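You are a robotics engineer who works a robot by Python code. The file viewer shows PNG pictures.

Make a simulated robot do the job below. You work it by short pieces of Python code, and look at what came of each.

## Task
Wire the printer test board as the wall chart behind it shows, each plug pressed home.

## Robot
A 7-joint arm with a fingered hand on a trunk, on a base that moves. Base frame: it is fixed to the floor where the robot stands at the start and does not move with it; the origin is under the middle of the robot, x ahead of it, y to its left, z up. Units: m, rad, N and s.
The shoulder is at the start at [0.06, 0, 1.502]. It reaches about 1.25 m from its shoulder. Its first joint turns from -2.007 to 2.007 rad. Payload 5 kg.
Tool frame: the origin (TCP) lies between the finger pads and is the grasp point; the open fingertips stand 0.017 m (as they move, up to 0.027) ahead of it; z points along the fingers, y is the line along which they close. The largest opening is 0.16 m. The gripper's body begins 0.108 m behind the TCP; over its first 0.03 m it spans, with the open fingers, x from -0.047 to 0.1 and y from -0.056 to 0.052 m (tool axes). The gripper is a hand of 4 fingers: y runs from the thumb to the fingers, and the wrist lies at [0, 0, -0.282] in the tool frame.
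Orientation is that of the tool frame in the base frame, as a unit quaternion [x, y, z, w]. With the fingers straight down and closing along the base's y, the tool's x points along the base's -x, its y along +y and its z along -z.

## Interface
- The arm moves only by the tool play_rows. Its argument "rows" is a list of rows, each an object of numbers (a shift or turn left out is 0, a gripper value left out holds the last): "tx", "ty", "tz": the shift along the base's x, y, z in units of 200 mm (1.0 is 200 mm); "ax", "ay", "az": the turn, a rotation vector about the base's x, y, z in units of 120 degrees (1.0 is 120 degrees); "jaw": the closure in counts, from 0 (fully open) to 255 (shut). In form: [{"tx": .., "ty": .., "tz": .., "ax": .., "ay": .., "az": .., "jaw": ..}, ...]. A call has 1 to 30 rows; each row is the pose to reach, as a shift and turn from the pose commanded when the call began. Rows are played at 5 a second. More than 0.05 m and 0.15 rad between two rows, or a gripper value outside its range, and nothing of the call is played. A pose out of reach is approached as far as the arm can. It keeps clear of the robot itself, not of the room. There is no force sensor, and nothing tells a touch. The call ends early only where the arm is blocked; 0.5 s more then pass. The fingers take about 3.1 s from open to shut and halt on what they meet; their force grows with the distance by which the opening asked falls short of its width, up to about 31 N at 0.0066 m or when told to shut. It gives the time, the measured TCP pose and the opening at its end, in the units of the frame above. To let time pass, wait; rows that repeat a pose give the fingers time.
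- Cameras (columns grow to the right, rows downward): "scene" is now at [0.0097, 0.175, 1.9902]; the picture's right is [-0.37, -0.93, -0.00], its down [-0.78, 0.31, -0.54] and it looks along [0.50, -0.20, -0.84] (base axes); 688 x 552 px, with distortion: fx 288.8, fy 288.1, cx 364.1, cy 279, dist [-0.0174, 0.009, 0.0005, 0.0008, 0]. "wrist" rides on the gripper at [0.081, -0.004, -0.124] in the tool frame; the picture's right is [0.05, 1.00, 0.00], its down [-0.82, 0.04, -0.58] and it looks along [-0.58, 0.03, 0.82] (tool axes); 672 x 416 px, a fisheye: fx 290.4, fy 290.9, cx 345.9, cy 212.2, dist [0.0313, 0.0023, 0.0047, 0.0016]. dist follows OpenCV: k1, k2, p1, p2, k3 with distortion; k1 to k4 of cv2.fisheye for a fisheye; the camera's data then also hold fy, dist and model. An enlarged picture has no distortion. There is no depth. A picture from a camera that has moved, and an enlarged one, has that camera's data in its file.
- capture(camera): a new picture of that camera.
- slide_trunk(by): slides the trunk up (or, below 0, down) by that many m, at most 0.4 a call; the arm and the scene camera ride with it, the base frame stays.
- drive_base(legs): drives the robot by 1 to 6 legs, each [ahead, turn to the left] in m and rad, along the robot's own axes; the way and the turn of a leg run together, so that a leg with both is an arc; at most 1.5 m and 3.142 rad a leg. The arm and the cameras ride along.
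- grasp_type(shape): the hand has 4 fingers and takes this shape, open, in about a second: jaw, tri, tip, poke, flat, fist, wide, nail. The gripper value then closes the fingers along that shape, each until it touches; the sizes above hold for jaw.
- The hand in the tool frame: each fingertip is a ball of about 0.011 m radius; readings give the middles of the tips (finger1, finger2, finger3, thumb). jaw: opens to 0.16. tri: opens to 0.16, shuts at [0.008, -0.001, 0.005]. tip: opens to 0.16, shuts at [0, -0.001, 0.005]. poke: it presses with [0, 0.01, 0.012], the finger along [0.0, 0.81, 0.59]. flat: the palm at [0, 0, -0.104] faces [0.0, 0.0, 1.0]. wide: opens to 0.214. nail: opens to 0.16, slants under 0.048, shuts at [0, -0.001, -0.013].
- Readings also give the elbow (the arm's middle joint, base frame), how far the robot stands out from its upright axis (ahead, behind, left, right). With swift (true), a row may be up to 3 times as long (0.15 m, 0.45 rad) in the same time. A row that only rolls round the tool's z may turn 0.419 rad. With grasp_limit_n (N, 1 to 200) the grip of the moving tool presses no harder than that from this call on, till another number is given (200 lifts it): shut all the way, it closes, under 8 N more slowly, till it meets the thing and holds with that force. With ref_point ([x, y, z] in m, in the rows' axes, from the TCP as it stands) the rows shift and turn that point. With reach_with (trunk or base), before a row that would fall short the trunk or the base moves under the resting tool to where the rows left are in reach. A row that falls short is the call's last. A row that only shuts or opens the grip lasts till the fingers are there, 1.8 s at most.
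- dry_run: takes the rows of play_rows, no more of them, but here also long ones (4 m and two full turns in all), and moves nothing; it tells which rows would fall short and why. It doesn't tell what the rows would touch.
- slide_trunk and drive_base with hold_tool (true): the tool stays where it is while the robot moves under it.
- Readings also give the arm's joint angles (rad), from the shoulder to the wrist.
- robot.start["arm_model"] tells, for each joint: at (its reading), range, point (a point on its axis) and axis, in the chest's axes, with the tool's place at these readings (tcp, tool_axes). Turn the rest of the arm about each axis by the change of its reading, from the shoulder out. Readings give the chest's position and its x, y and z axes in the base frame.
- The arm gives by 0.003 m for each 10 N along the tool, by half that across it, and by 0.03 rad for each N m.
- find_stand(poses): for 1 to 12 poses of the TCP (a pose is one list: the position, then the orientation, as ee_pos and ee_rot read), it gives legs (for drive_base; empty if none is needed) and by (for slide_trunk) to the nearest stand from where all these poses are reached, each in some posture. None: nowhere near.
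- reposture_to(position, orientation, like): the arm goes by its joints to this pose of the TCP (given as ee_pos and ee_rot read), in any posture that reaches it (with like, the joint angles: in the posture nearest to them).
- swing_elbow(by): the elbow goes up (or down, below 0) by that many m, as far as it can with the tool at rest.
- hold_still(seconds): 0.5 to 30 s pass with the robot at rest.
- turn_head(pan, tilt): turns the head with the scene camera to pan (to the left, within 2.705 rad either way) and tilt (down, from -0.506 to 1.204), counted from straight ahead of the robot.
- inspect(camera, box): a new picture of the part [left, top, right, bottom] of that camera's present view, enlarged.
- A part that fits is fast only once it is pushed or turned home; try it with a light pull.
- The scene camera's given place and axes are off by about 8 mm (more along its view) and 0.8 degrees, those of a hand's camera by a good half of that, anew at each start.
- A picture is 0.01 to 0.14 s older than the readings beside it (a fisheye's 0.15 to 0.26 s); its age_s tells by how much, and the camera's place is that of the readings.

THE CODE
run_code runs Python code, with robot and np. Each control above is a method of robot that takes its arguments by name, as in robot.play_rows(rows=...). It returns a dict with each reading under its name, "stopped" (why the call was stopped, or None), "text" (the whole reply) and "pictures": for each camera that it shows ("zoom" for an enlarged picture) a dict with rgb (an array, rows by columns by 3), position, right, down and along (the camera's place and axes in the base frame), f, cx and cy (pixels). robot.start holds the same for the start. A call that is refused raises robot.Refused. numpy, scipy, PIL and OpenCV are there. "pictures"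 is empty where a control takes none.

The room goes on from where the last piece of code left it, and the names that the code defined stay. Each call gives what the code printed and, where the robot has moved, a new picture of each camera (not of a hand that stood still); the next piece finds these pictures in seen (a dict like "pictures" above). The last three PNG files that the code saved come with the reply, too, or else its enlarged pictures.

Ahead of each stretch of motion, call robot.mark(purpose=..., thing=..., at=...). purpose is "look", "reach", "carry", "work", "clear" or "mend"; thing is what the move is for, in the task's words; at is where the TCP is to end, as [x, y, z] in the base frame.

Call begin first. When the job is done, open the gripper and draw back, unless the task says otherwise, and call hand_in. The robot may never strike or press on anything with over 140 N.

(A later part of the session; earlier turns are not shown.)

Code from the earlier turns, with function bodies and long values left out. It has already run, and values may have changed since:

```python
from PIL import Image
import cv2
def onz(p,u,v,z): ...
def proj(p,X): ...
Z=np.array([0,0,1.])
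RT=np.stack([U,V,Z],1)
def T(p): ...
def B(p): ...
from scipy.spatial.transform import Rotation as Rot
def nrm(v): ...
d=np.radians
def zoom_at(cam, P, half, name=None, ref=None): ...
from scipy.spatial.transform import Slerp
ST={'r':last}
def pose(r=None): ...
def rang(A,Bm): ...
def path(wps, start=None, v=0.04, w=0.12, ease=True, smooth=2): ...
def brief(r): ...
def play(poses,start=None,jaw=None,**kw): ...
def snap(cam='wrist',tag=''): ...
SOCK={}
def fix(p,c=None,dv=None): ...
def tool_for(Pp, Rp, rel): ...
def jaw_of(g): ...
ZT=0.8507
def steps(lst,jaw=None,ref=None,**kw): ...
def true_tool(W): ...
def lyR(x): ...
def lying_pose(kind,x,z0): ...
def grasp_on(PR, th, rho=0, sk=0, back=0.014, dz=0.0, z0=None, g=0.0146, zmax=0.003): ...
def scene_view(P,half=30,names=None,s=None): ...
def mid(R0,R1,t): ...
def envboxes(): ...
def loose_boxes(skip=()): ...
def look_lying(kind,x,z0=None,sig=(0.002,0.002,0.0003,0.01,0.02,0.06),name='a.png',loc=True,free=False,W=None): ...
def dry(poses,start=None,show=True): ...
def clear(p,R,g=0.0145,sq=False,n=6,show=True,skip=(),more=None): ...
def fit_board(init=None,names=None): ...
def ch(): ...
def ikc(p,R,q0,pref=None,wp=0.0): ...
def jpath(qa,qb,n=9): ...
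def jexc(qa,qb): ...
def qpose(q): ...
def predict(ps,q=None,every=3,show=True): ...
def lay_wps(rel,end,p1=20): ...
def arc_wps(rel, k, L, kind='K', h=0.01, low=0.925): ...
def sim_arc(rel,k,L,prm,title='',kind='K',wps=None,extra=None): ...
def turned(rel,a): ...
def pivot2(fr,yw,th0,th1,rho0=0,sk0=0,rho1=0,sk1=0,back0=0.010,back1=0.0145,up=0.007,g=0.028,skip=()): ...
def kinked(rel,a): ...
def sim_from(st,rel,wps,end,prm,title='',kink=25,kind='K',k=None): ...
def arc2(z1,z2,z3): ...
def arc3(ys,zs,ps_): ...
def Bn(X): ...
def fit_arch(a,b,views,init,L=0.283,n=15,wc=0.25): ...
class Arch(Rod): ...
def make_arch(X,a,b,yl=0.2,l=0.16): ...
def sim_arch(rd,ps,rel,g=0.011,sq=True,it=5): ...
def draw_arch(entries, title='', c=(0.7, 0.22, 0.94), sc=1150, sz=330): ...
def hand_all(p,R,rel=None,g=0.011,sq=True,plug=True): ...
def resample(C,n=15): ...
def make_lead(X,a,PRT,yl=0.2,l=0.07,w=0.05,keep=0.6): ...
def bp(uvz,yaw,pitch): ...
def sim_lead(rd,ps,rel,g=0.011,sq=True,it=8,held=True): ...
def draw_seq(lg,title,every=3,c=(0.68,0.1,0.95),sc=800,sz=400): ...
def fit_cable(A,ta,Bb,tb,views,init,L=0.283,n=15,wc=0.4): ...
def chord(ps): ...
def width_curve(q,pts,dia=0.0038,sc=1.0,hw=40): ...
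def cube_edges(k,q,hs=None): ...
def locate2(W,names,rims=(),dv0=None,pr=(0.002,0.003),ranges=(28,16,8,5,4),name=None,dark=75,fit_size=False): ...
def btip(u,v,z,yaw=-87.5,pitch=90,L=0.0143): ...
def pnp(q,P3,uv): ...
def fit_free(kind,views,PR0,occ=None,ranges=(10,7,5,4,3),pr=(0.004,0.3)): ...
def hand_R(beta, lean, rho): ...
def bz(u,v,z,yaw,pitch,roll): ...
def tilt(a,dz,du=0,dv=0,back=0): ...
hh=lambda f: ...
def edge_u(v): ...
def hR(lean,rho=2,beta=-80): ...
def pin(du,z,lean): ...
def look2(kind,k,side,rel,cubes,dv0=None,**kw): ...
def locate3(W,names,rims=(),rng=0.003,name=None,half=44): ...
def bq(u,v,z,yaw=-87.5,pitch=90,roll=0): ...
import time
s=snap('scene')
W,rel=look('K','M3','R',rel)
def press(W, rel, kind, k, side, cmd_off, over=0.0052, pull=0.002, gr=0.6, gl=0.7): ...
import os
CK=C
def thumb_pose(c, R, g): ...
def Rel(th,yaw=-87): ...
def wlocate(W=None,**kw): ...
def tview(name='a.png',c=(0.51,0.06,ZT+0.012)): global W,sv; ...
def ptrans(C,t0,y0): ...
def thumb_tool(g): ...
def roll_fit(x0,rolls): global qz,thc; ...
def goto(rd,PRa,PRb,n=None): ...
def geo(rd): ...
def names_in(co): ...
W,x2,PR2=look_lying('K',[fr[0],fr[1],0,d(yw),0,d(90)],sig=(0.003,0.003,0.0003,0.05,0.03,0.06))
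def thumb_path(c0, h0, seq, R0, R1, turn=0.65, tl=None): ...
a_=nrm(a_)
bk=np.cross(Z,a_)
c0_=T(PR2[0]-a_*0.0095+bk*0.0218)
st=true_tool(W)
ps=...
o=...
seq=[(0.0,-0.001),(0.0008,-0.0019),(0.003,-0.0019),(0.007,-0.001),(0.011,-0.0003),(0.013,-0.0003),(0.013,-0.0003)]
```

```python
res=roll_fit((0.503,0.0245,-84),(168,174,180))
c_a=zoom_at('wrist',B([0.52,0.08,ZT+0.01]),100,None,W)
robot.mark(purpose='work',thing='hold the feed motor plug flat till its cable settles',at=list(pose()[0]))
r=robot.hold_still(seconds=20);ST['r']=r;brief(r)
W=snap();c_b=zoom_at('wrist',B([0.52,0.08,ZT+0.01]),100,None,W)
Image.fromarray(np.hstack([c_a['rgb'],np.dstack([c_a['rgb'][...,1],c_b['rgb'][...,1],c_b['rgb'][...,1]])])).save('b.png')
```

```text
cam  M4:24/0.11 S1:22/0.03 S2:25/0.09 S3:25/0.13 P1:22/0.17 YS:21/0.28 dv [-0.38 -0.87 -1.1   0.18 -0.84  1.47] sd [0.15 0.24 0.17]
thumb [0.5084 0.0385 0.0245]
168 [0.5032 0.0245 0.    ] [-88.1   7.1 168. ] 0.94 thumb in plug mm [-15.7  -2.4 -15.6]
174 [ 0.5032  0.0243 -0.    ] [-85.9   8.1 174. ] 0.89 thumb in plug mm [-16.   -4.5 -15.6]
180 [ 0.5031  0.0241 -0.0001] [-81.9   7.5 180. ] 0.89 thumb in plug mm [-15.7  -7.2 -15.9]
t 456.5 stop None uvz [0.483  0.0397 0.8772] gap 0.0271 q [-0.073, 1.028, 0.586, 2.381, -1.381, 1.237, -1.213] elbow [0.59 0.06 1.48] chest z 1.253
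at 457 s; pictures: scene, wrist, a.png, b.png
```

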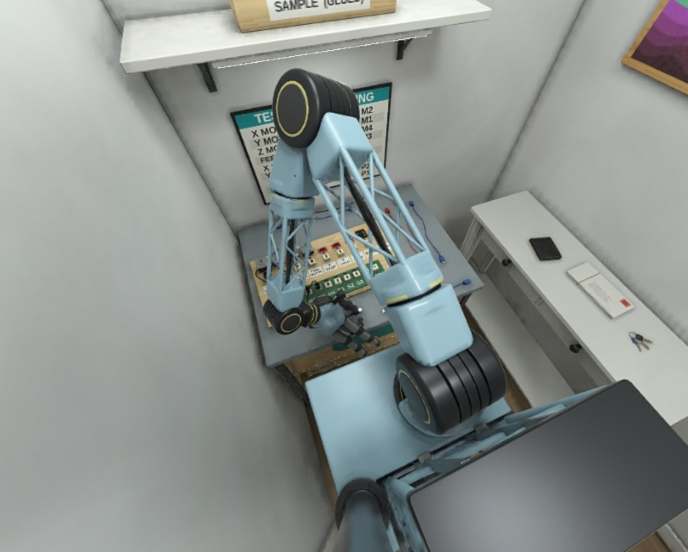

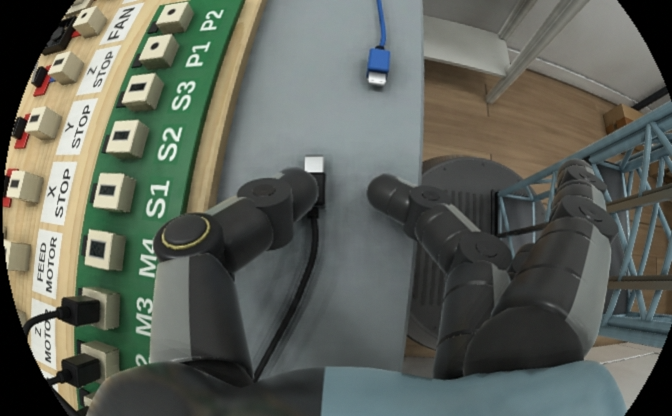

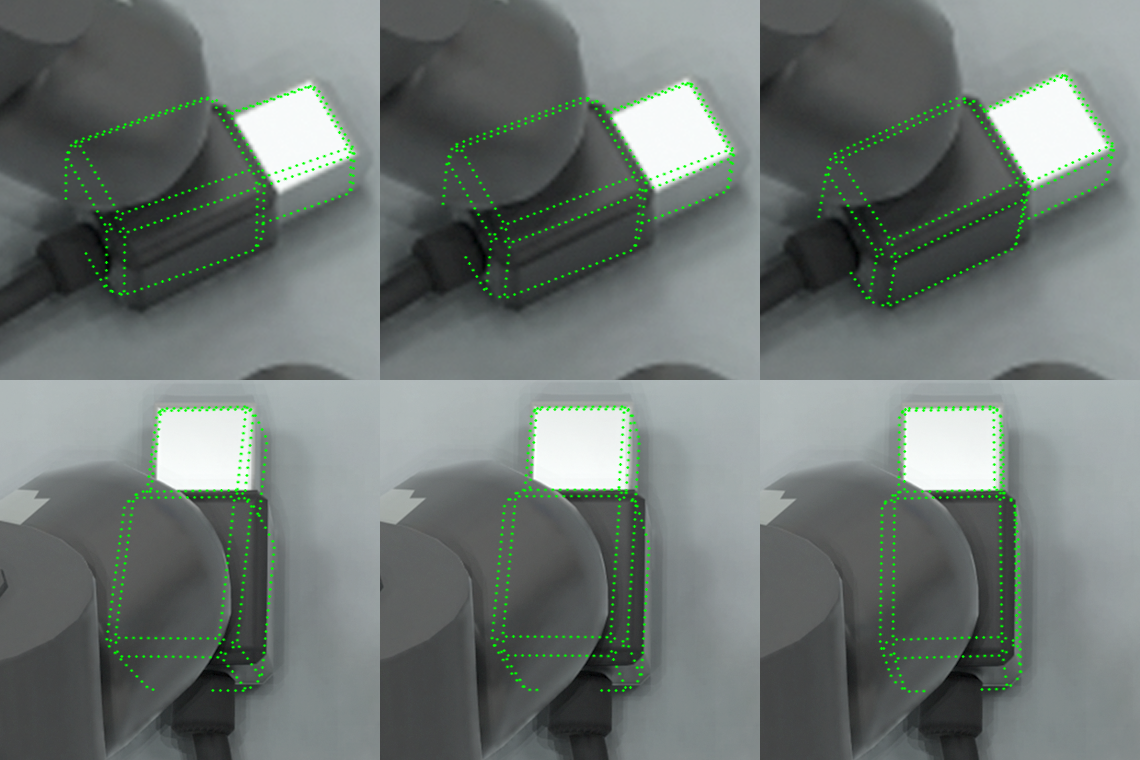

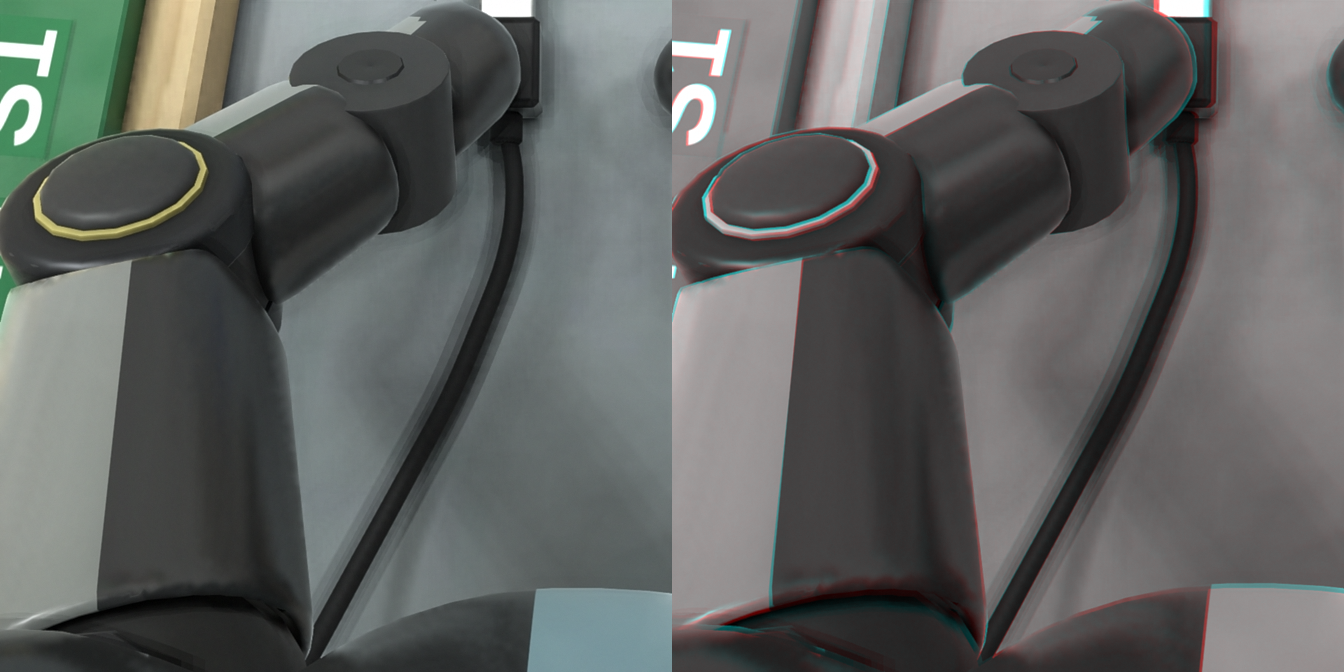

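```python
steps([(-0.0005,0,0.002),(-0.0015,0,0.0045),(-0.0015,0,0.0045)]);tview('b.png',(0.503,0.035,ZT+0.01))
res=roll_fit((0.5028,0.0245,-81),(160,170,180))
```

```text
t 457.3 stop None uvz [0.4813 0.0402 0.8825] gap 0.0262 q [-0.072, 1.019, 0.592, 2.389, -1.374, 1.236, -1.216] elbow [0.59 0.06 1.48] chest z 1.2529
thumb (reading) [0.5078 0.038  0.0282] [ 0.0002 -0.0263  0.0053]
cam  M4:24/0.10 S1:28/0.04 S2:21/0.06 S3:23/0.13 P1:22/0.15 P2:24/0.14 dv [ 0.52  0.04  0.01 -0.33 -1.77 -0.27] sd [0.3  0.28 0.28]
thumb [0.5079 0.0375 0.0284]
160 [ 0.5022  0.0244 -0.    ] [-75.9  -2.8 160. ] 0.69 thumb in plug mm [-10.4  -1.6 -21.2]
170 [0.5023 0.0237 0.    ] [-78.  -0. 170.] 0.76 thumb in plug mm [-12.2  -4.7 -21.6]
180 [0.5019 0.0236 0.    ] [-78.    1.1 180. ] 0.83 thumb in plug mm [-12.8  -8.8 -21.1]
at 457 s; pictures: scene, wrist, b.png, a.png
```

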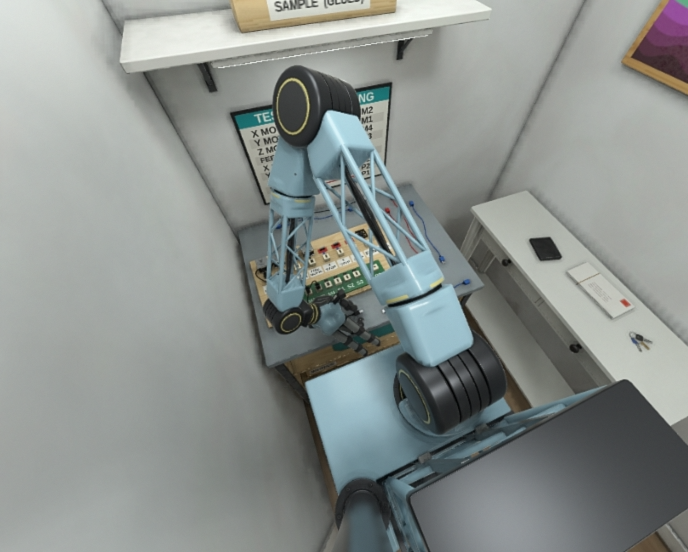

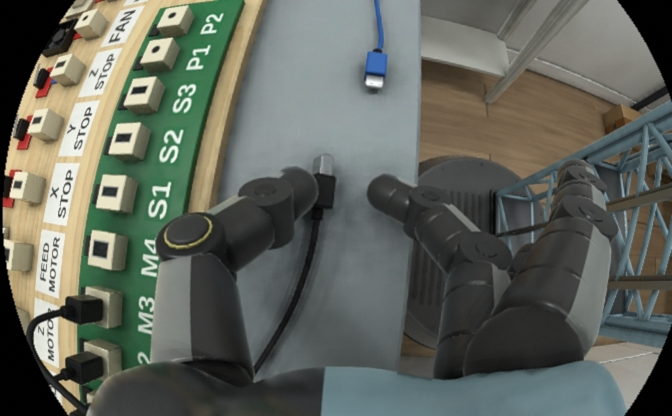

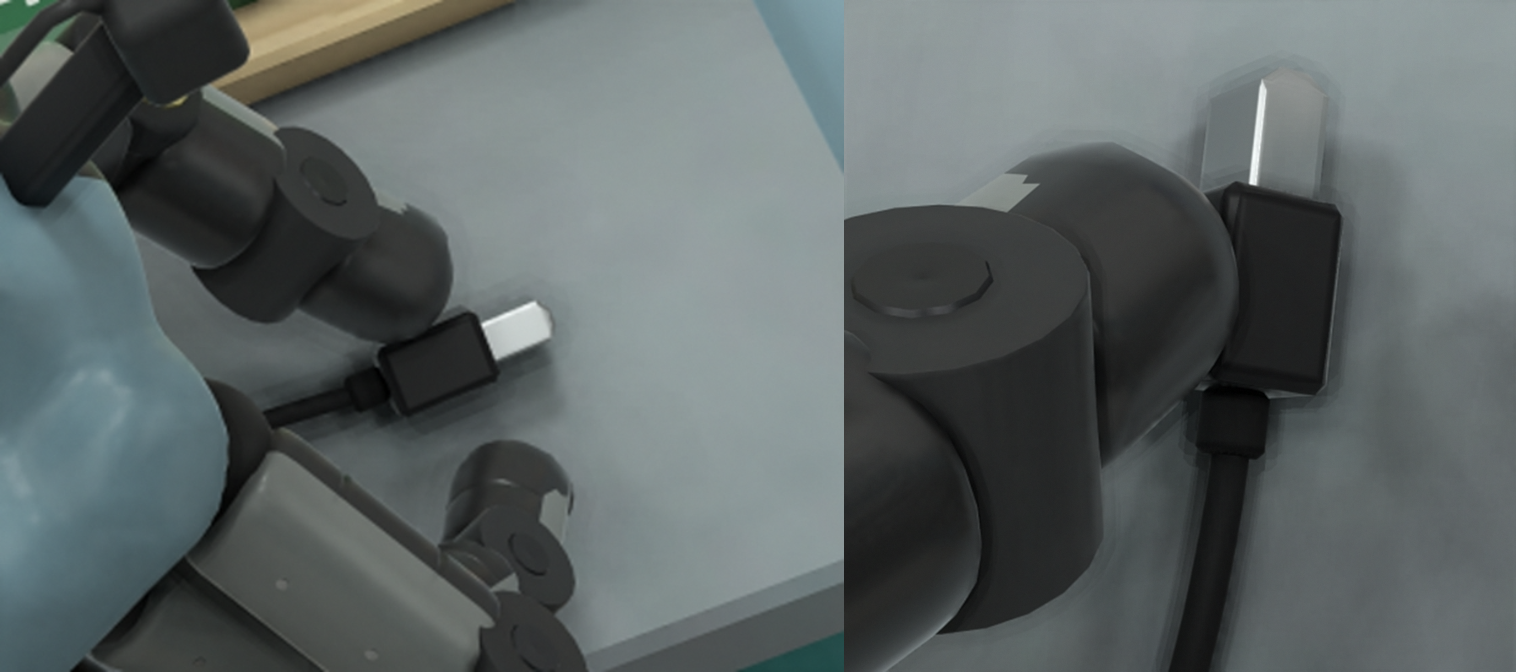

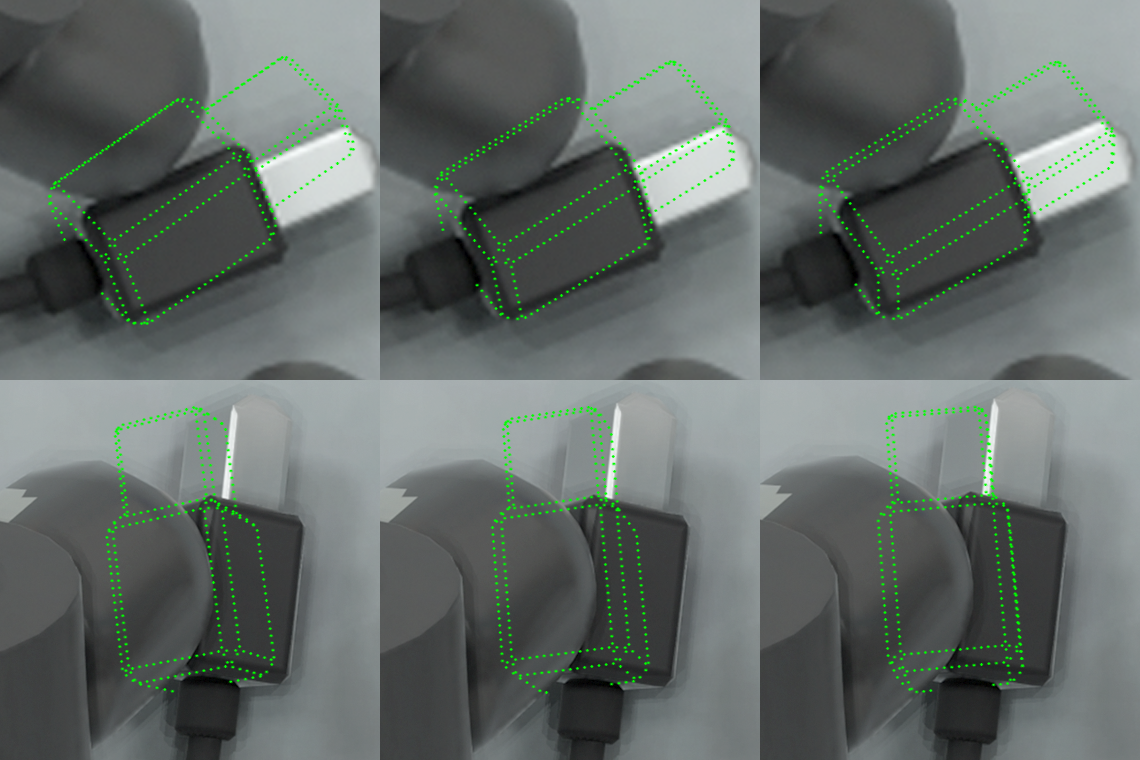

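```python
src=open('rod.py').read()
a=src.index('    def step(');b=src.index('    def move(')
stp=src[a:b].replace("Kl=np.array([s.gj,1,1.]);g=-np.einsum('nij,nj->ni',s.R,phi*Kl*kk[:,None])",
"""e=phi-s.phi0;yl=s.yl*np.r_[0.5,np.ones(N-1),0.5] if s.half else s.yl*np.ones(N+1)
        if s.vec: m=np.linalg.norm(e,axis=1);e2=e*np.minimum(1,yl/(m+1e-12))[:,None]
        else:
            m=np.linalg.norm(e[:,1:],axis=1);e2=e*np.minimum(1,yl/(m+1e-12))[:,None];e2[:,0]=e[:,0]
        s.phi0=s.phi0+(e-e2)*s.rate;e=phi-s.phi0;s.e=e
        if not s.half: kk[[0,-1]]/=2
        Kl=np.array([s.gj,1,1.]);g=-np.einsum('nij,nj->ni',s.R,e*Kl*kk[:,None])""")
ns={};exec(src+"\nclass PRod(Rod):\n    yl=0.2;vec=True;half=False;rate=0.5;phi0=np.zeros((N+1,3))\n"+stp,ns);PRod=ns['PRod']
relK=rel
def fstate(rd):
    P,R=rd.plug();a=R[:,0];rt=nrm(np.cross(a,Z));up=np.cross(rt,a)
    return np.array([P[0],P[1],np.degrees(np.arctan2(a[1],a[0])),-np.degrees(np.arcsin(a[2])),np.degrees(np.arctan2(R[:,1]@up,R[:,1]@rt))%180])
def hold_move(rd,PRs,it=4):
    # move the held (first) plug through poses given in the table frame
    for P,R in PRs:
        P0,R0=rd.P.copy(),rd.R0.copy();n=max(1,int(max(np.linalg.norm(P-P0)/0.002,rang(R,R0)/0.02)));sl=Slerp([0,1],Rot.from_matrix([R0,R]))
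        for i in range(1,n+1):
            rd.move(P0+(P-P0)*i/n,sl(i/n).as_matrix())
            for _ in range(it): rd.step()
def pl(u,v,z,yaw=-87.5,pitch=90,roll=0): return np.array([u,v,z]),RT.T@lyR([0,0,0,d(yaw),d(pitch),d(roll)])
def drag(rd,wps,it=4):
    # carry the free plug; wps: (u,v,height,yaw,pitch,extra roll), roll kept as it lies
    P0,R0=rd.plug();f=fstate(rd);F=(RT.T@lyR([0,0,0,d(f[2]),d(f[3]),0])).T@R0
    for w in wps:
        P,R=np.array([w[0],w[1],ZT+w[2]]),RT.T@lyR([0,0,0,d(w[3]),d(w[4]),d(w[5])])@F
        n=max(1,int(max(np.linalg.norm(P-P0)/0.002,rang(R,R0)/0.03)));sl=Slerp([0,1],Rot.from_matrix([R0,R]))
        for i in range(1,n+1):
            rd.goal=(P0+(P-P0)*i/n,sl(i/n).as_matrix())
            for _ in range(it): rd.step()
        P0,R0=P,R
    rd.settle(40)
def history(l,lp,mu,yl,gj,tau,vec=True):
    bx=envboxes();P,R=pl(0.483,-0.055,1.19,-90,13,-4);rd=PRod(P,R,l=l,lp=lp,mu=mu,gj=gj,boxes=bx);rd.yl=yl;rd.vec=vec
    rd.phi0=np.zeros((15,3));rd.phi0[:,0]=d(tau)/15;rd.settle(700);out=[np.round(rd.plug()[0]-P,3)]
    hold_move(rd,[pl(0.481,-0.046,1.158,-90,13,-4),pl(0.482,-0.055,1.135,-90,13,-5),pl(0.495,-0.108,1.08,-90,13,-6),pl(0.555,-0.198,0.992,-82,14,-3),pl(0.62,-0.243,0.947,-72,15)]);rd.settle(100);out.append(fstate(rd))
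    hold_move(rd,[pl(0.655,-0.19,0.963,-72,26),pl(0.695,-0.09,0.962,-66,38),pl(0.68,0.012,0.957,-68,58),pl(0.636,0.075,0.952,-80,82)]);rd.settle(100);out.append(fstate(rd))
    hold_move(rd,[pl(0.6247,0.113,0.929),pl(0.6247,0.1248,0.907),pl(0.6247,0.1248,0.8874)]);rd.settle(200);out.append(fstate(rd));X=rd.nodes().copy()
    drag(rd,[(0.487,0.066,0.008,-108,0,0),(0.5,0.03,0.02,-101,0,0),(0.515,-0.093,0.009,-94,0,0)]);rd.goal=None;rd.settle(900);out.append(fstate(rd))
    return rd,out,X
q=fix(s);print('mid-arc plug',T(onz(q,355,311,ZT+0.012)),T(onz(q,349,311,ZT+0.012)))
t0=time.time();np.set_printoptions(suppress=True)
for prm in[(0.1,0.3,0.3,0.2,0.8,90),(0.12,0.3,0.3,0.1,1.0,90)]:
    rd,out,X=history(*prm);print(prm,*[np.round(o,3) for o in out],'shape err %.3f'%np.linalg.norm(X-CK,axis=1).mean(),sep='\n   ')
print(time.time()-t0)
```

```text
mid-arc plug [0.504  0.0362 0.8627] [0.5117 0.0549 0.8627]
(0.1, 0.3, 0.3, 0.2, 0.8, 90)
   [ 0.001  0.043 -0.301]
   [  0.494  -0.004 179.175   5.04  179.825]
   [  0.488  -0.001 -70.362  -4.448 178.004]
   [  0.493   0.003 -51.72   -1.043 179.636]
   [   0.514   -0.092 -102.063   -0.504  179.565]
   shape err 0.071
(0.12, 0.3, 0.3, 0.1, 1.0, 90)
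   [ 0.    0.04 -0.3 ]
   [   0.494   -0.005 -179.175    5.103    0.056]
   [  0.517   0.002 -56.661  -5.164 176.739]
   [  0.521   0.007 -38.498  -3.977   0.161]
   [  0.518  -0.088 -99.95    0.064   0.977]
   shape err 0.064
9.37053108215332
at 457 s; pictures: none, as the robot has not moved
```

```python
import multiprocessing as mp
print(os.cpu_count(), len(os.sched_getaffinity(0)))
for m_ in('numba','mujoco','jax','torch','cffi','Cython'):
    try: __import__(m_);print(m_,'ok')
    except Exception as e: print(m_,'no')
import shutil;print(shutil.which('gcc'),shutil.which('cc'))
t0=time.time()
for prm in[(0.13,0.2,0.15,0.6,1.0,0),(0.13,0.2,0.15,0.6,1.0,90),(0.13,0.2,0.15,0.25,1.0,45),(0.13,0.2,0.15,0.25,1.0,135)]:
    rd,out,X=history(*prm);print(prm,*[np.round(o,3) for o in out],'shape err %.3f'%np.linalg.norm(X-CK,axis=1).mean(),sep='\n   ')
print(time.time()-t0)
```

```text
2 2
numba no
mujoco ok
jax no
torch no
cffi no
Cython no
None None
(0.13, 0.2, 0.15, 0.6, 1.0, 0)
   [-0.     0.137 -0.259]
   [  0.509   0.052 111.908  13.064 179.917]
   [  0.451   0.206 160.561  54.562  15.474]
   [  0.411   0.219 156.527  53.515  63.288]
   [   0.523   -0.109 -116.514   36.556  162.177]
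   shape err 0.075
(0.13, 0.2, 0.15, 0.6, 1.0, 90)
   [ 0.007  0.137 -0.259]
   [  0.515   0.055 111.363   9.952  89.333]
   [  0.474   0.237 152.003  53.126  90.45 ]
   [  0.445   0.305 140.277  36.198 118.363]
   [   0.519   -0.107 -109.174   36.198   48.787]
   shape err 0.087
(0.13, 0.2, 0.15, 0.25, 1.0, 45)
   [ 0.002  0.093 -0.288]
   [  0.492   0.041 118.34    0.002 125.569]
   [  0.416   0.202 177.062  34.466 102.684]
   [  0.406   0.3   158.343  27.45  137.416]
   [  0.509  -0.079 -90.732  -4.967 108.313]
   shape err 0.081
(0.13, 0.2, 0.15, 0.25, 1.0, 135)
   [ 0.006  0.092 -0.288]
   [  0.506   0.047 115.346   0.019  34.495]
   [  0.424   0.212 176.019  33.974   2.301]
   [  0.409   0.301 161.436  22.921  37.91 ]
   [  0.51   -0.079 -92.244  -3.602   0.431]
   shape err 0.081
20.83604860305786
at 457 s; pictures: none, as the robot has not moved
```

```python
seq=[(6,0,0),(12,0,-3.5),(15,0,-9),(15,0,-13),(9,0,-13.5),(1,0,-13.5),(-6,0,-13.5),(-7,0,-13.5),(-2,0,-13.5),(3,0,-13.5),(6,0,-12),(9,0,-9.3),(12.5,0,-6.8),(16,0,-5),(19.5,0,-3.8),(22,0,-3.3),(22,0,-3.3)]
robot.mark(purpose='mend',thing='roll the feed motor plug flat',at=list(pose()[0]+B(np.array(seq[-1])/1000)))
steps([tuple(np.array(s_)/1000) for s_ in seq]);tview('a.png',(0.5,0.035,ZT+0.01))
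```

```text
t 460.9 stop None uvz [0.5036 0.0392 0.8786] gap 0.0272 q [-0.058, 1.018, 0.578, 2.349, -1.377, 1.236, -1.269] elbow [0.59 0.05 1.48] chest z 1.2531
thumb (reading) [0.5286 0.0384 0.0247] [-0.0006 -0.0249  0.004 ]
at 461 s; pictures: scene, wrist, a.png
```

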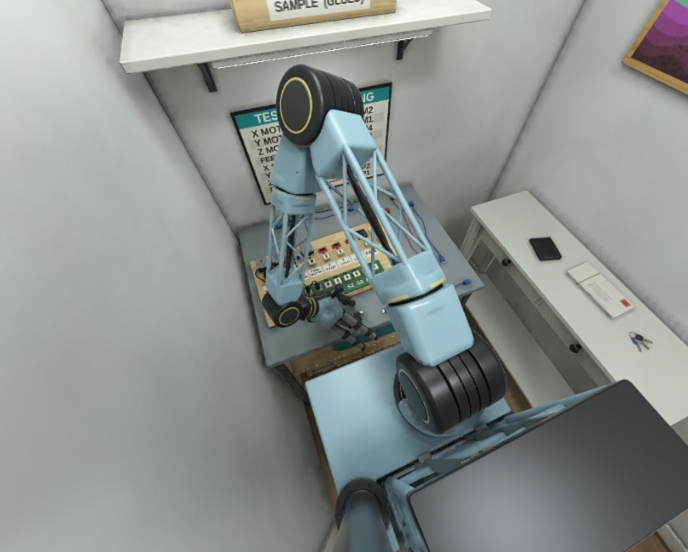

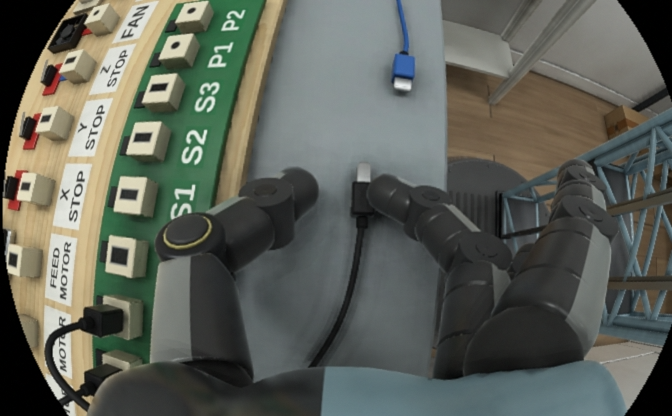

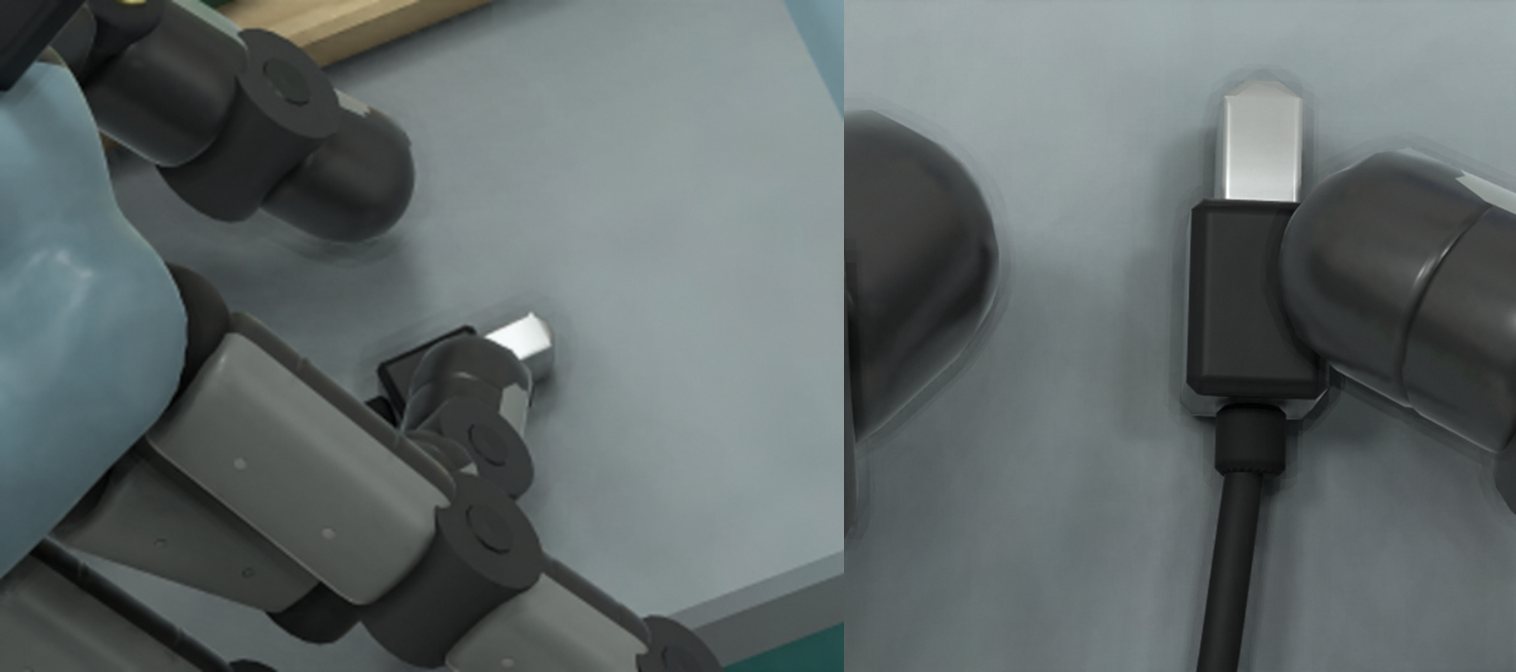

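```python
res=roll_fit((0.4965,0.0235,-87),(84,90))
P,R=true_tool(W);f2c=P+R@np.array(W['rd']['fingertips'][1]);PRn=res[1][2];print('f2',T(f2c)-[0,0,ZT],'in plug',np.round(PRn[1].T@(f2c-PRn[0])*1000,1))
uc=T(PRn[0]-PRn[1][:,0]*0.009)[0];x0=(uc-0.0071-0.0107-T(f2c)[0])*1000;h0=(T(f2c)[2]-ZT)*1000;print(x0,h0)
```

```text
cam  M4:26/0.07 S1:30/0.05 S2:29/0.08 S3:28/0.11 P1:26/0.13 YS:16/0.18 dv [ 0.85 -0.23 -1.02 -0.35  1.23 -1.21] sd [0.16 0.24 0.18]
thumb [0.5265 0.0378 0.026 ]
84 [ 0.4973  0.0255 -0.    ] [-81.8  -1.   84. ] 0.78 thumb in plug mm [ -7.7  21.  -28.6]
90 [0.4957 0.0251 0.    ] [-84.1  -1.   90. ] 0.63 thumb in plug mm [ -9.2  18.4 -31.9]
f2 [0.4782 0.0323 0.0249] in plug [-8.6 17.3 16.7]
-1.1780545199843173 24.871405481723396
at 461 s; pictures: a.png
```

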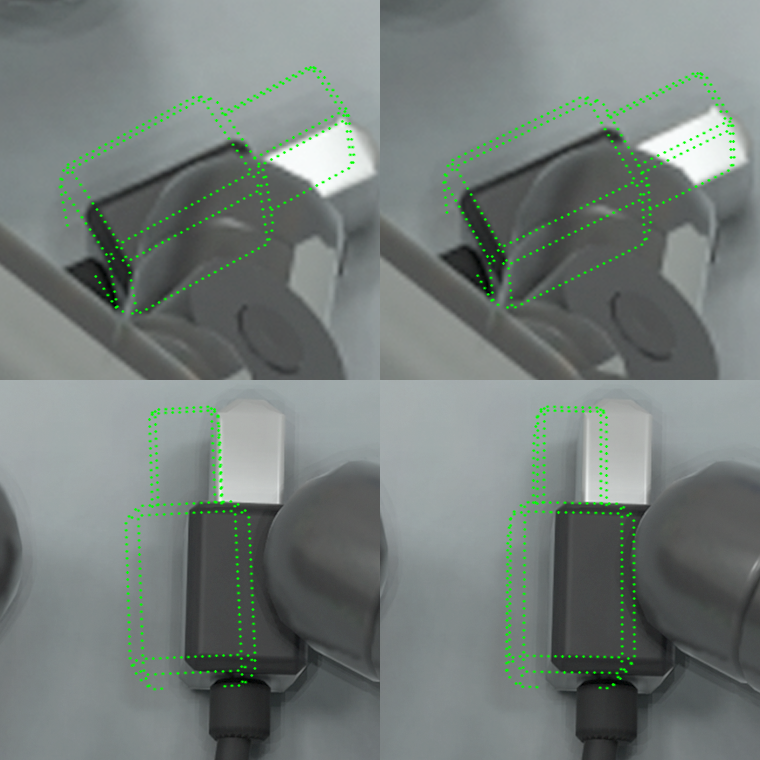

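```python
x0=(0.4885-0.0071-0.0107-0.4782)*1000
seq=[(x0*0.6,-1),(x0-1.5,-6),(x0-2,-11),(x0-1.5,-12.6),(x0+1,-12.3),(x0+3.5,-10.6),(x0+6.5,-8.6),(x0+9.5,-6.9),(x0+12.5,-5.6),(x0+15.5,-4.6),(x0+18,-4),(x0+18,-4)]
steps([(a/1000,0,z/1000) for a,z in seq]);tview('a.png',(0.5,0.035,ZT+0.01))
```

```text
t 463.3 stop None uvz [0.5149 0.0406 0.8753] gap 0.0263 q [-0.052, 1.025, 0.574, 2.325, -1.379, 1.241, -1.29] elbow [0.59 0.05 1.48] chest z 1.2529
thumb (reading) [0.5409 0.0394 0.0212] [-0.0003 -0.0258  0.0045]
at 463 s; pictures: scene, wrist, a.png
```

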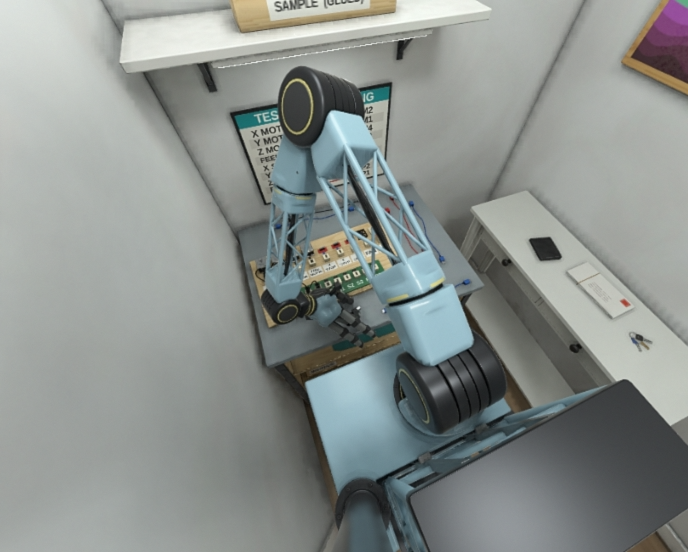

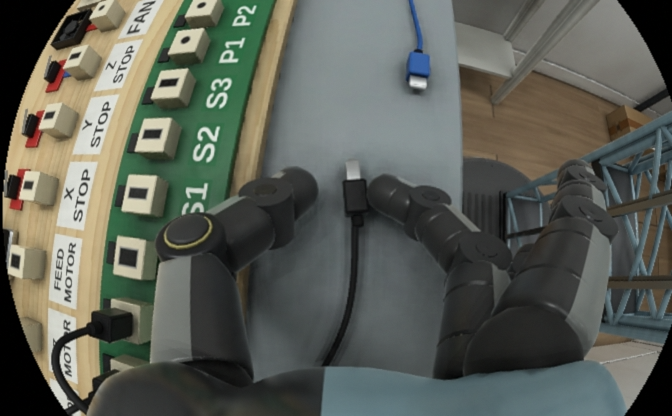

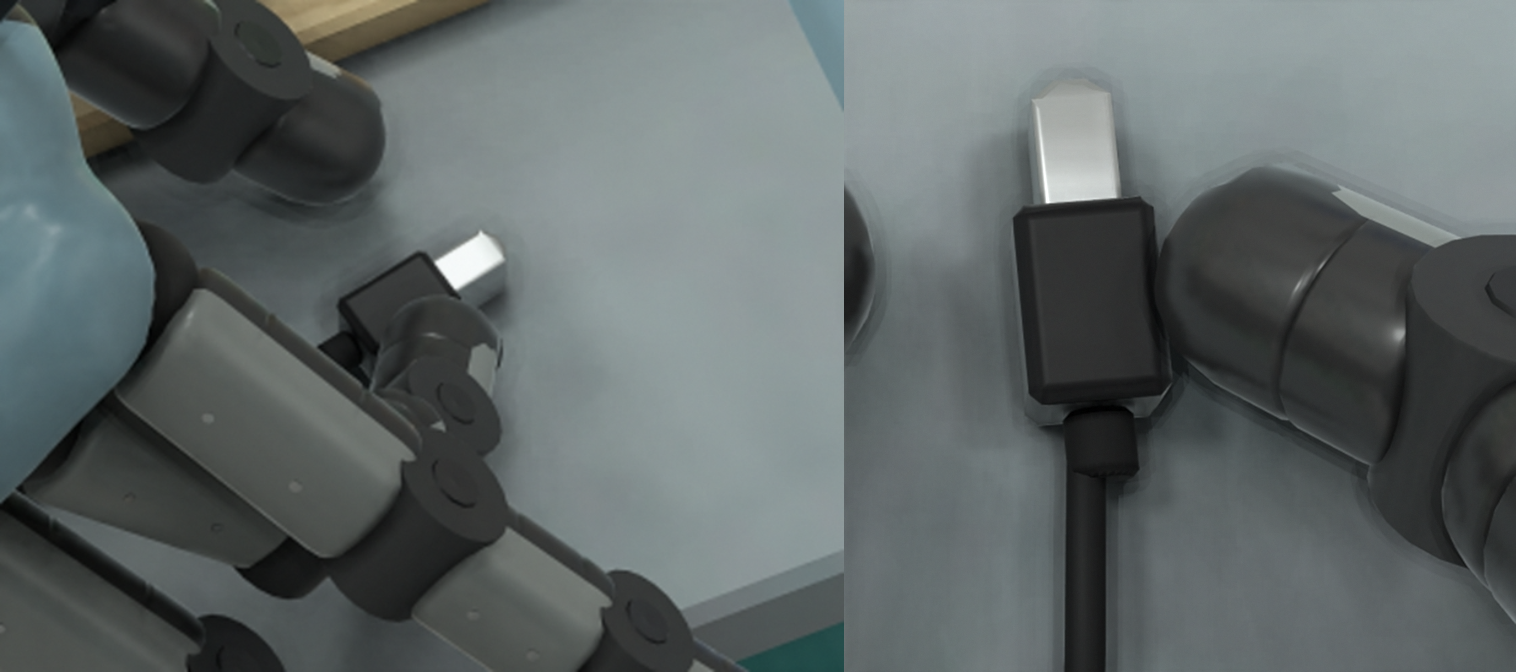

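```python
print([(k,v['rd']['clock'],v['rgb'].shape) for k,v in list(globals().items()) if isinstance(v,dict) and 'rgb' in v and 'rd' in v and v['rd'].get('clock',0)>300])
sn=snap('scene')
def warp(p,ref,box,sc=10,z=0.92):
    xs=np.arange(box[0],box[2],1/sc);ys=np.arange(box[1],box[3],1/sc);qa,qb=fix(ref),fix(p)
    c=[(box[0],box[1]),(box[2],box[1]),(box[2],box[3]),(box[0],box[3])];uv=np.array([proj(qb,onz(qa,*x_,z)) for x_ in c],np.float32)
    H=cv2.getPerspectiveTransform(np.array([((x_[0]-box[0])*sc,(x_[1]-box[1])*sc) for x_ in c],np.float32),uv)
    return cv2.warpPerspective(p['rgb'],H,(len(xs),len(ys)),flags=cv2.INTER_CUBIC|cv2.WARP_INVERSE_MAP)
box=(245,250,325,310);Image.fromarray(np.hstack([warp(s,s,box),warp(sn,s,box)])).save('a.png')
```

```text
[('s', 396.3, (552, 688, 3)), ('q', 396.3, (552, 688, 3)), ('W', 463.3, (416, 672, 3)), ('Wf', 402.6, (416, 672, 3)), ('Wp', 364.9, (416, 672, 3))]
at 463 s; pictures: a.png
```

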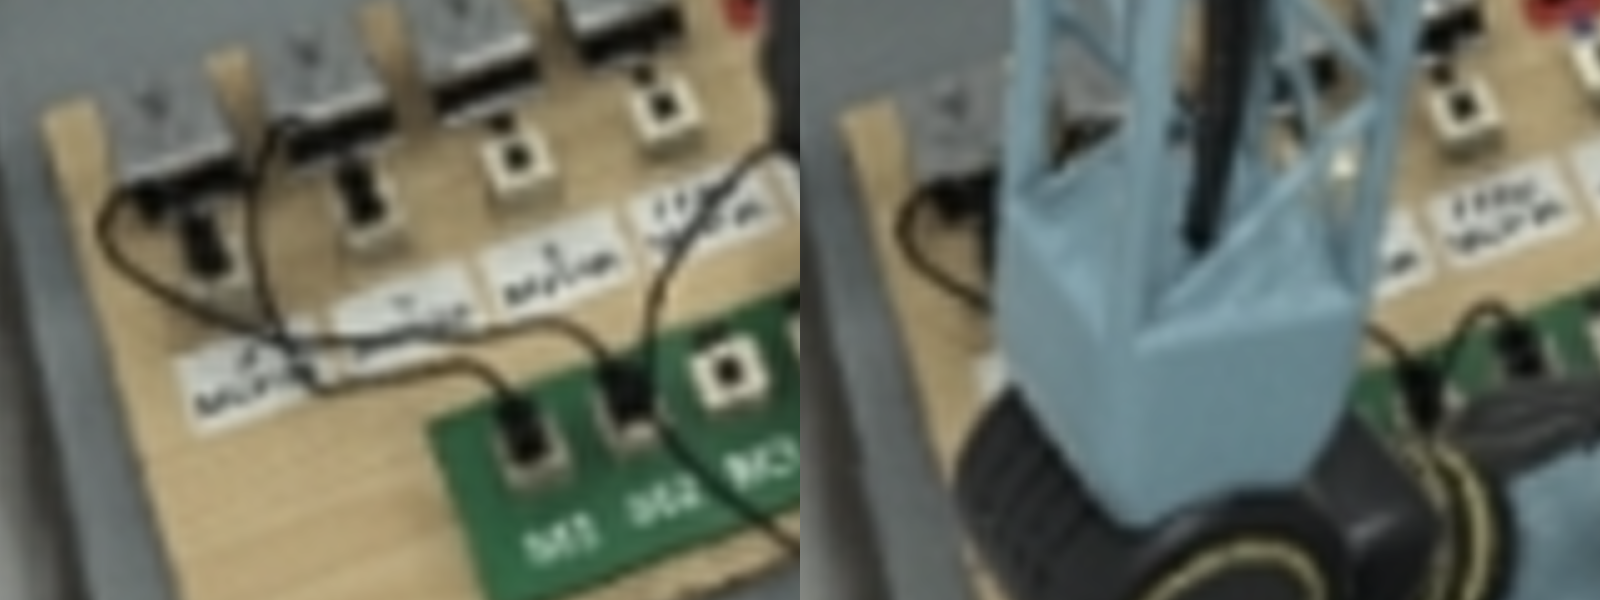

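```python
W,x2,PR2=look_lying('K',[0.509,0.026,0,d(-79),0,d(90)],sig=(0.003,0.003,0.0003,0.05,0.03,0.06))
xK=np.array([x2[0],x2[1],0,x2[3],0,d(90)]);PRK=lying_pose('K',xK,ZT)
gp,gR=grasp_on(PRK,d(46),d(2),0,back=0.0065,g=0.0142,dz=0.0007);rl=(gR.T@(PRK[0]-gp),gR.T@PRK[1])
def bp(u,v,h,yaw,pitch=0,roll=90): return tool_for(B([u,v,ZT+h]),lyR([0,0,0,d(yaw),d(pitch),d(roll)]),rl)
print(rang(bp(xK[0],xK[1],0.0074,np.degrees(xK[3]))[1],gR))
st=true_tool(W)
wp=[bp(xK[0],xK[1]-0.004,0.03,np.degrees(xK[3]),3),bp(0.545,-0.06,0.062,-85,8),bp(0.60,-0.135,0.068,-92,8),bp(0.555,-0.122,0.052,-97,6),bp(0.514,-0.104,0.021,-97,3)]
lift=path(wp,(gp,gR),v=0.03);lift+=[lift[-1]]
ps=[((st[0]+gp)/2+B([-0.001,0,0.001]),mid(st[1],gR,0.6)),(gp,gR),(gp,gR),(gp,gR)]+lift
for sq,sl in((False,slice(0,5)),(True,slice(5,None))):
    o=[(([x for x in clear(p,R,0.013 if sq else 0.024,sq,show=False,more=loose_boxes()) if not(x[1] in('thtip','f2tip') and x[2]=='table')][0]),i) for i,(p,R) in enumerate(ps[sl])];print(sorted(o)[:3])
predict(ps);print(dry(ps,st),len(ps),'chord',max(np.linalg.norm(T(p+R@(rl[0]-rl[1][:,0]*0.026))-SOCK['M3']-[0,0,0.026]) for p,R in ps))
clear(*ps[-1],0.028,False,more=loose_boxes())
```

```text
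cam  M4:21/0.10 S1:29/0.11 S2:24/0.05 S3:26/0.12 P1:21/0.13 dv [ 1.88 -0.23 -0.26  0.52 -0.06  0.81] sd [0.29 0.29 0.25]
search 0.58 (next 0.57) [ -0.6   2.2   0.1 -11.3  10.5  24.1]
search 0.62 (next -) [-0.   0.   0.  -1.8  1.4 -0.3]
plug front [0.5068 0.0261 0.8581] yaw,pitch,roll [-78.3  -1.4  89.2] lift mm -0.5
  pinch over axis mm 6.2, finger3 over table mm -0.5, hand elevation 46
4.339021064550096e-17
[((13.2, 'thdip', 'board'), 0), ((13.6, 'thm', 'board'), 1), ((13.6, 'thm', 'board'), 2)]
[((2.8, 'f3tip', 'table'), 11), ((2.8, 'f3tip', 'table'), 12), ((6.8, 'f3tip', 'table'), 10)]
0 [-0.05  1.02  0.57  2.37 -1.44  1.22 -1.3 ] [0.59 0.05 1.48] 
3 [-0.06  1.03  0.56  2.39 -1.49  1.21 -1.31] [0.59 0.05 1.48] 
6 [ 0.11  0.87  0.61  2.45 -1.47  1.11 -1.43] [ 0.55 -0.02  1.55] 
9 [ 0.32  0.79  0.56  2.39 -1.48  1.01 -1.64] [ 0.52 -0.09  1.58] 
12 [ 0.38  0.8   0.52  2.31 -1.42  1.02 -1.7 ] [ 0.52 -0.12  1.57] 
15 [ 0.27  0.9   0.49  2.39 -1.46  1.07 -1.43] [ 0.56 -0.09  1.53] 
17 [ 0.25  0.92  0.48  2.39 -1.47  1.07 -1.41] [ 0.56 -0.08  1.52] 
  elbow max v 0.05 max u 0.59  min q6 1.00  q7 -1.75..-1.30  q5 -1.49..-1.41
True 18 chord 0.23460324457574083
   [(14.1, 'f2dip', 'B0L'), (14.3, 'thdip', 'board'), (14.6, 'thtip', 'table'), (17.1, 'f2tip', 'table'), (19.8, 'thdip', 'pcb'), (25.3, 'f2dip', 'B0Lb')]
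at 463 s; pictures: scene, wrist, a.png
```

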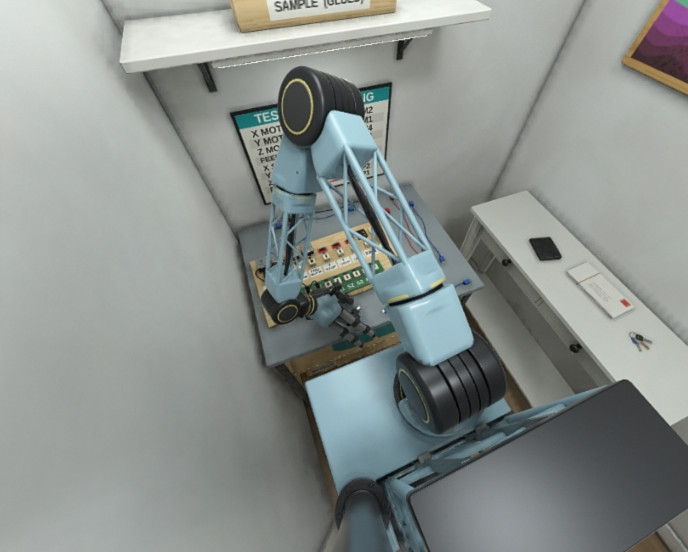

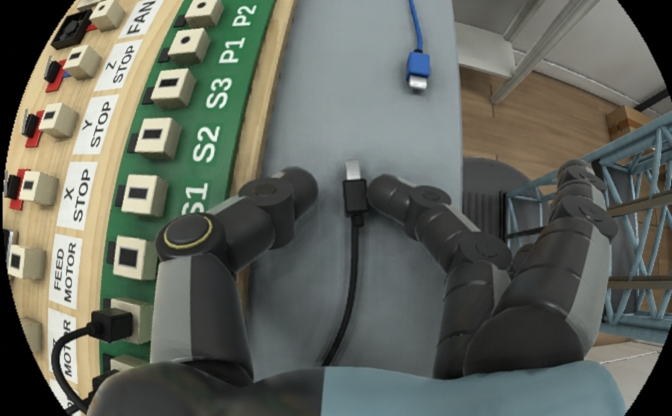

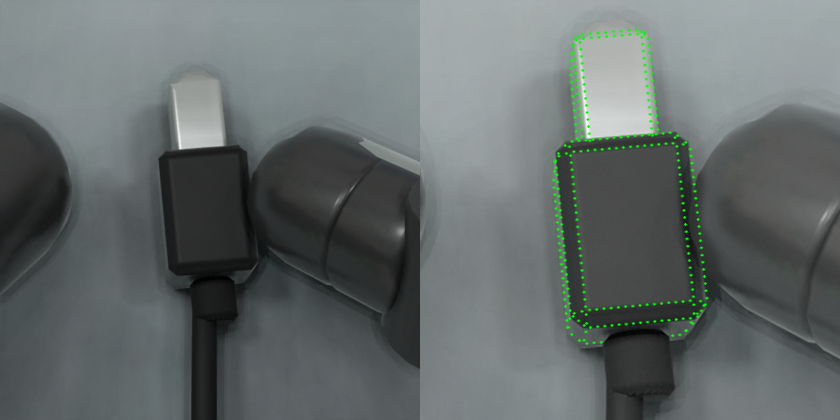

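```python
robot.mark(purpose='mend',thing='turn the feed motor plug flat',at=list(ps[-1][0]))
play(ps,st,[None,None]+[jaw_of(0.0112)]*(len(ps)-2),grasp_limit_n=15)
tview('a.png',(0.515,-0.095,ZT+0.02))
sv2=scene_view(B([0.56,0.03,0.9]),55);Image.fromarray(sv2['rgb']).save('b.png')
```

```text
t 468.5 stop None uvz [ 0.5175 -0.096   0.8825] gap 0.0124 q [0.258, 0.916, 0.489, 2.393, -1.468, 1.075, -1.414] elbow [ 0.56 -0.09  1.52] chest z 1.2512
 err mm [ 3.2 -1.6  0.3] rot [ 0.0039 -0.0003  0.0021]
thumb (reading) [ 0.5366 -0.101   0.0274] [-0.0004 -0.0197  0.0046]
scene ['ZM', 'FAN', 'HEAT'] [ 0.02 -0.03 -0.12  0.16  0.12 -0.03]
at 469 s; pictures: scene, wrist, a.png, b.png
```

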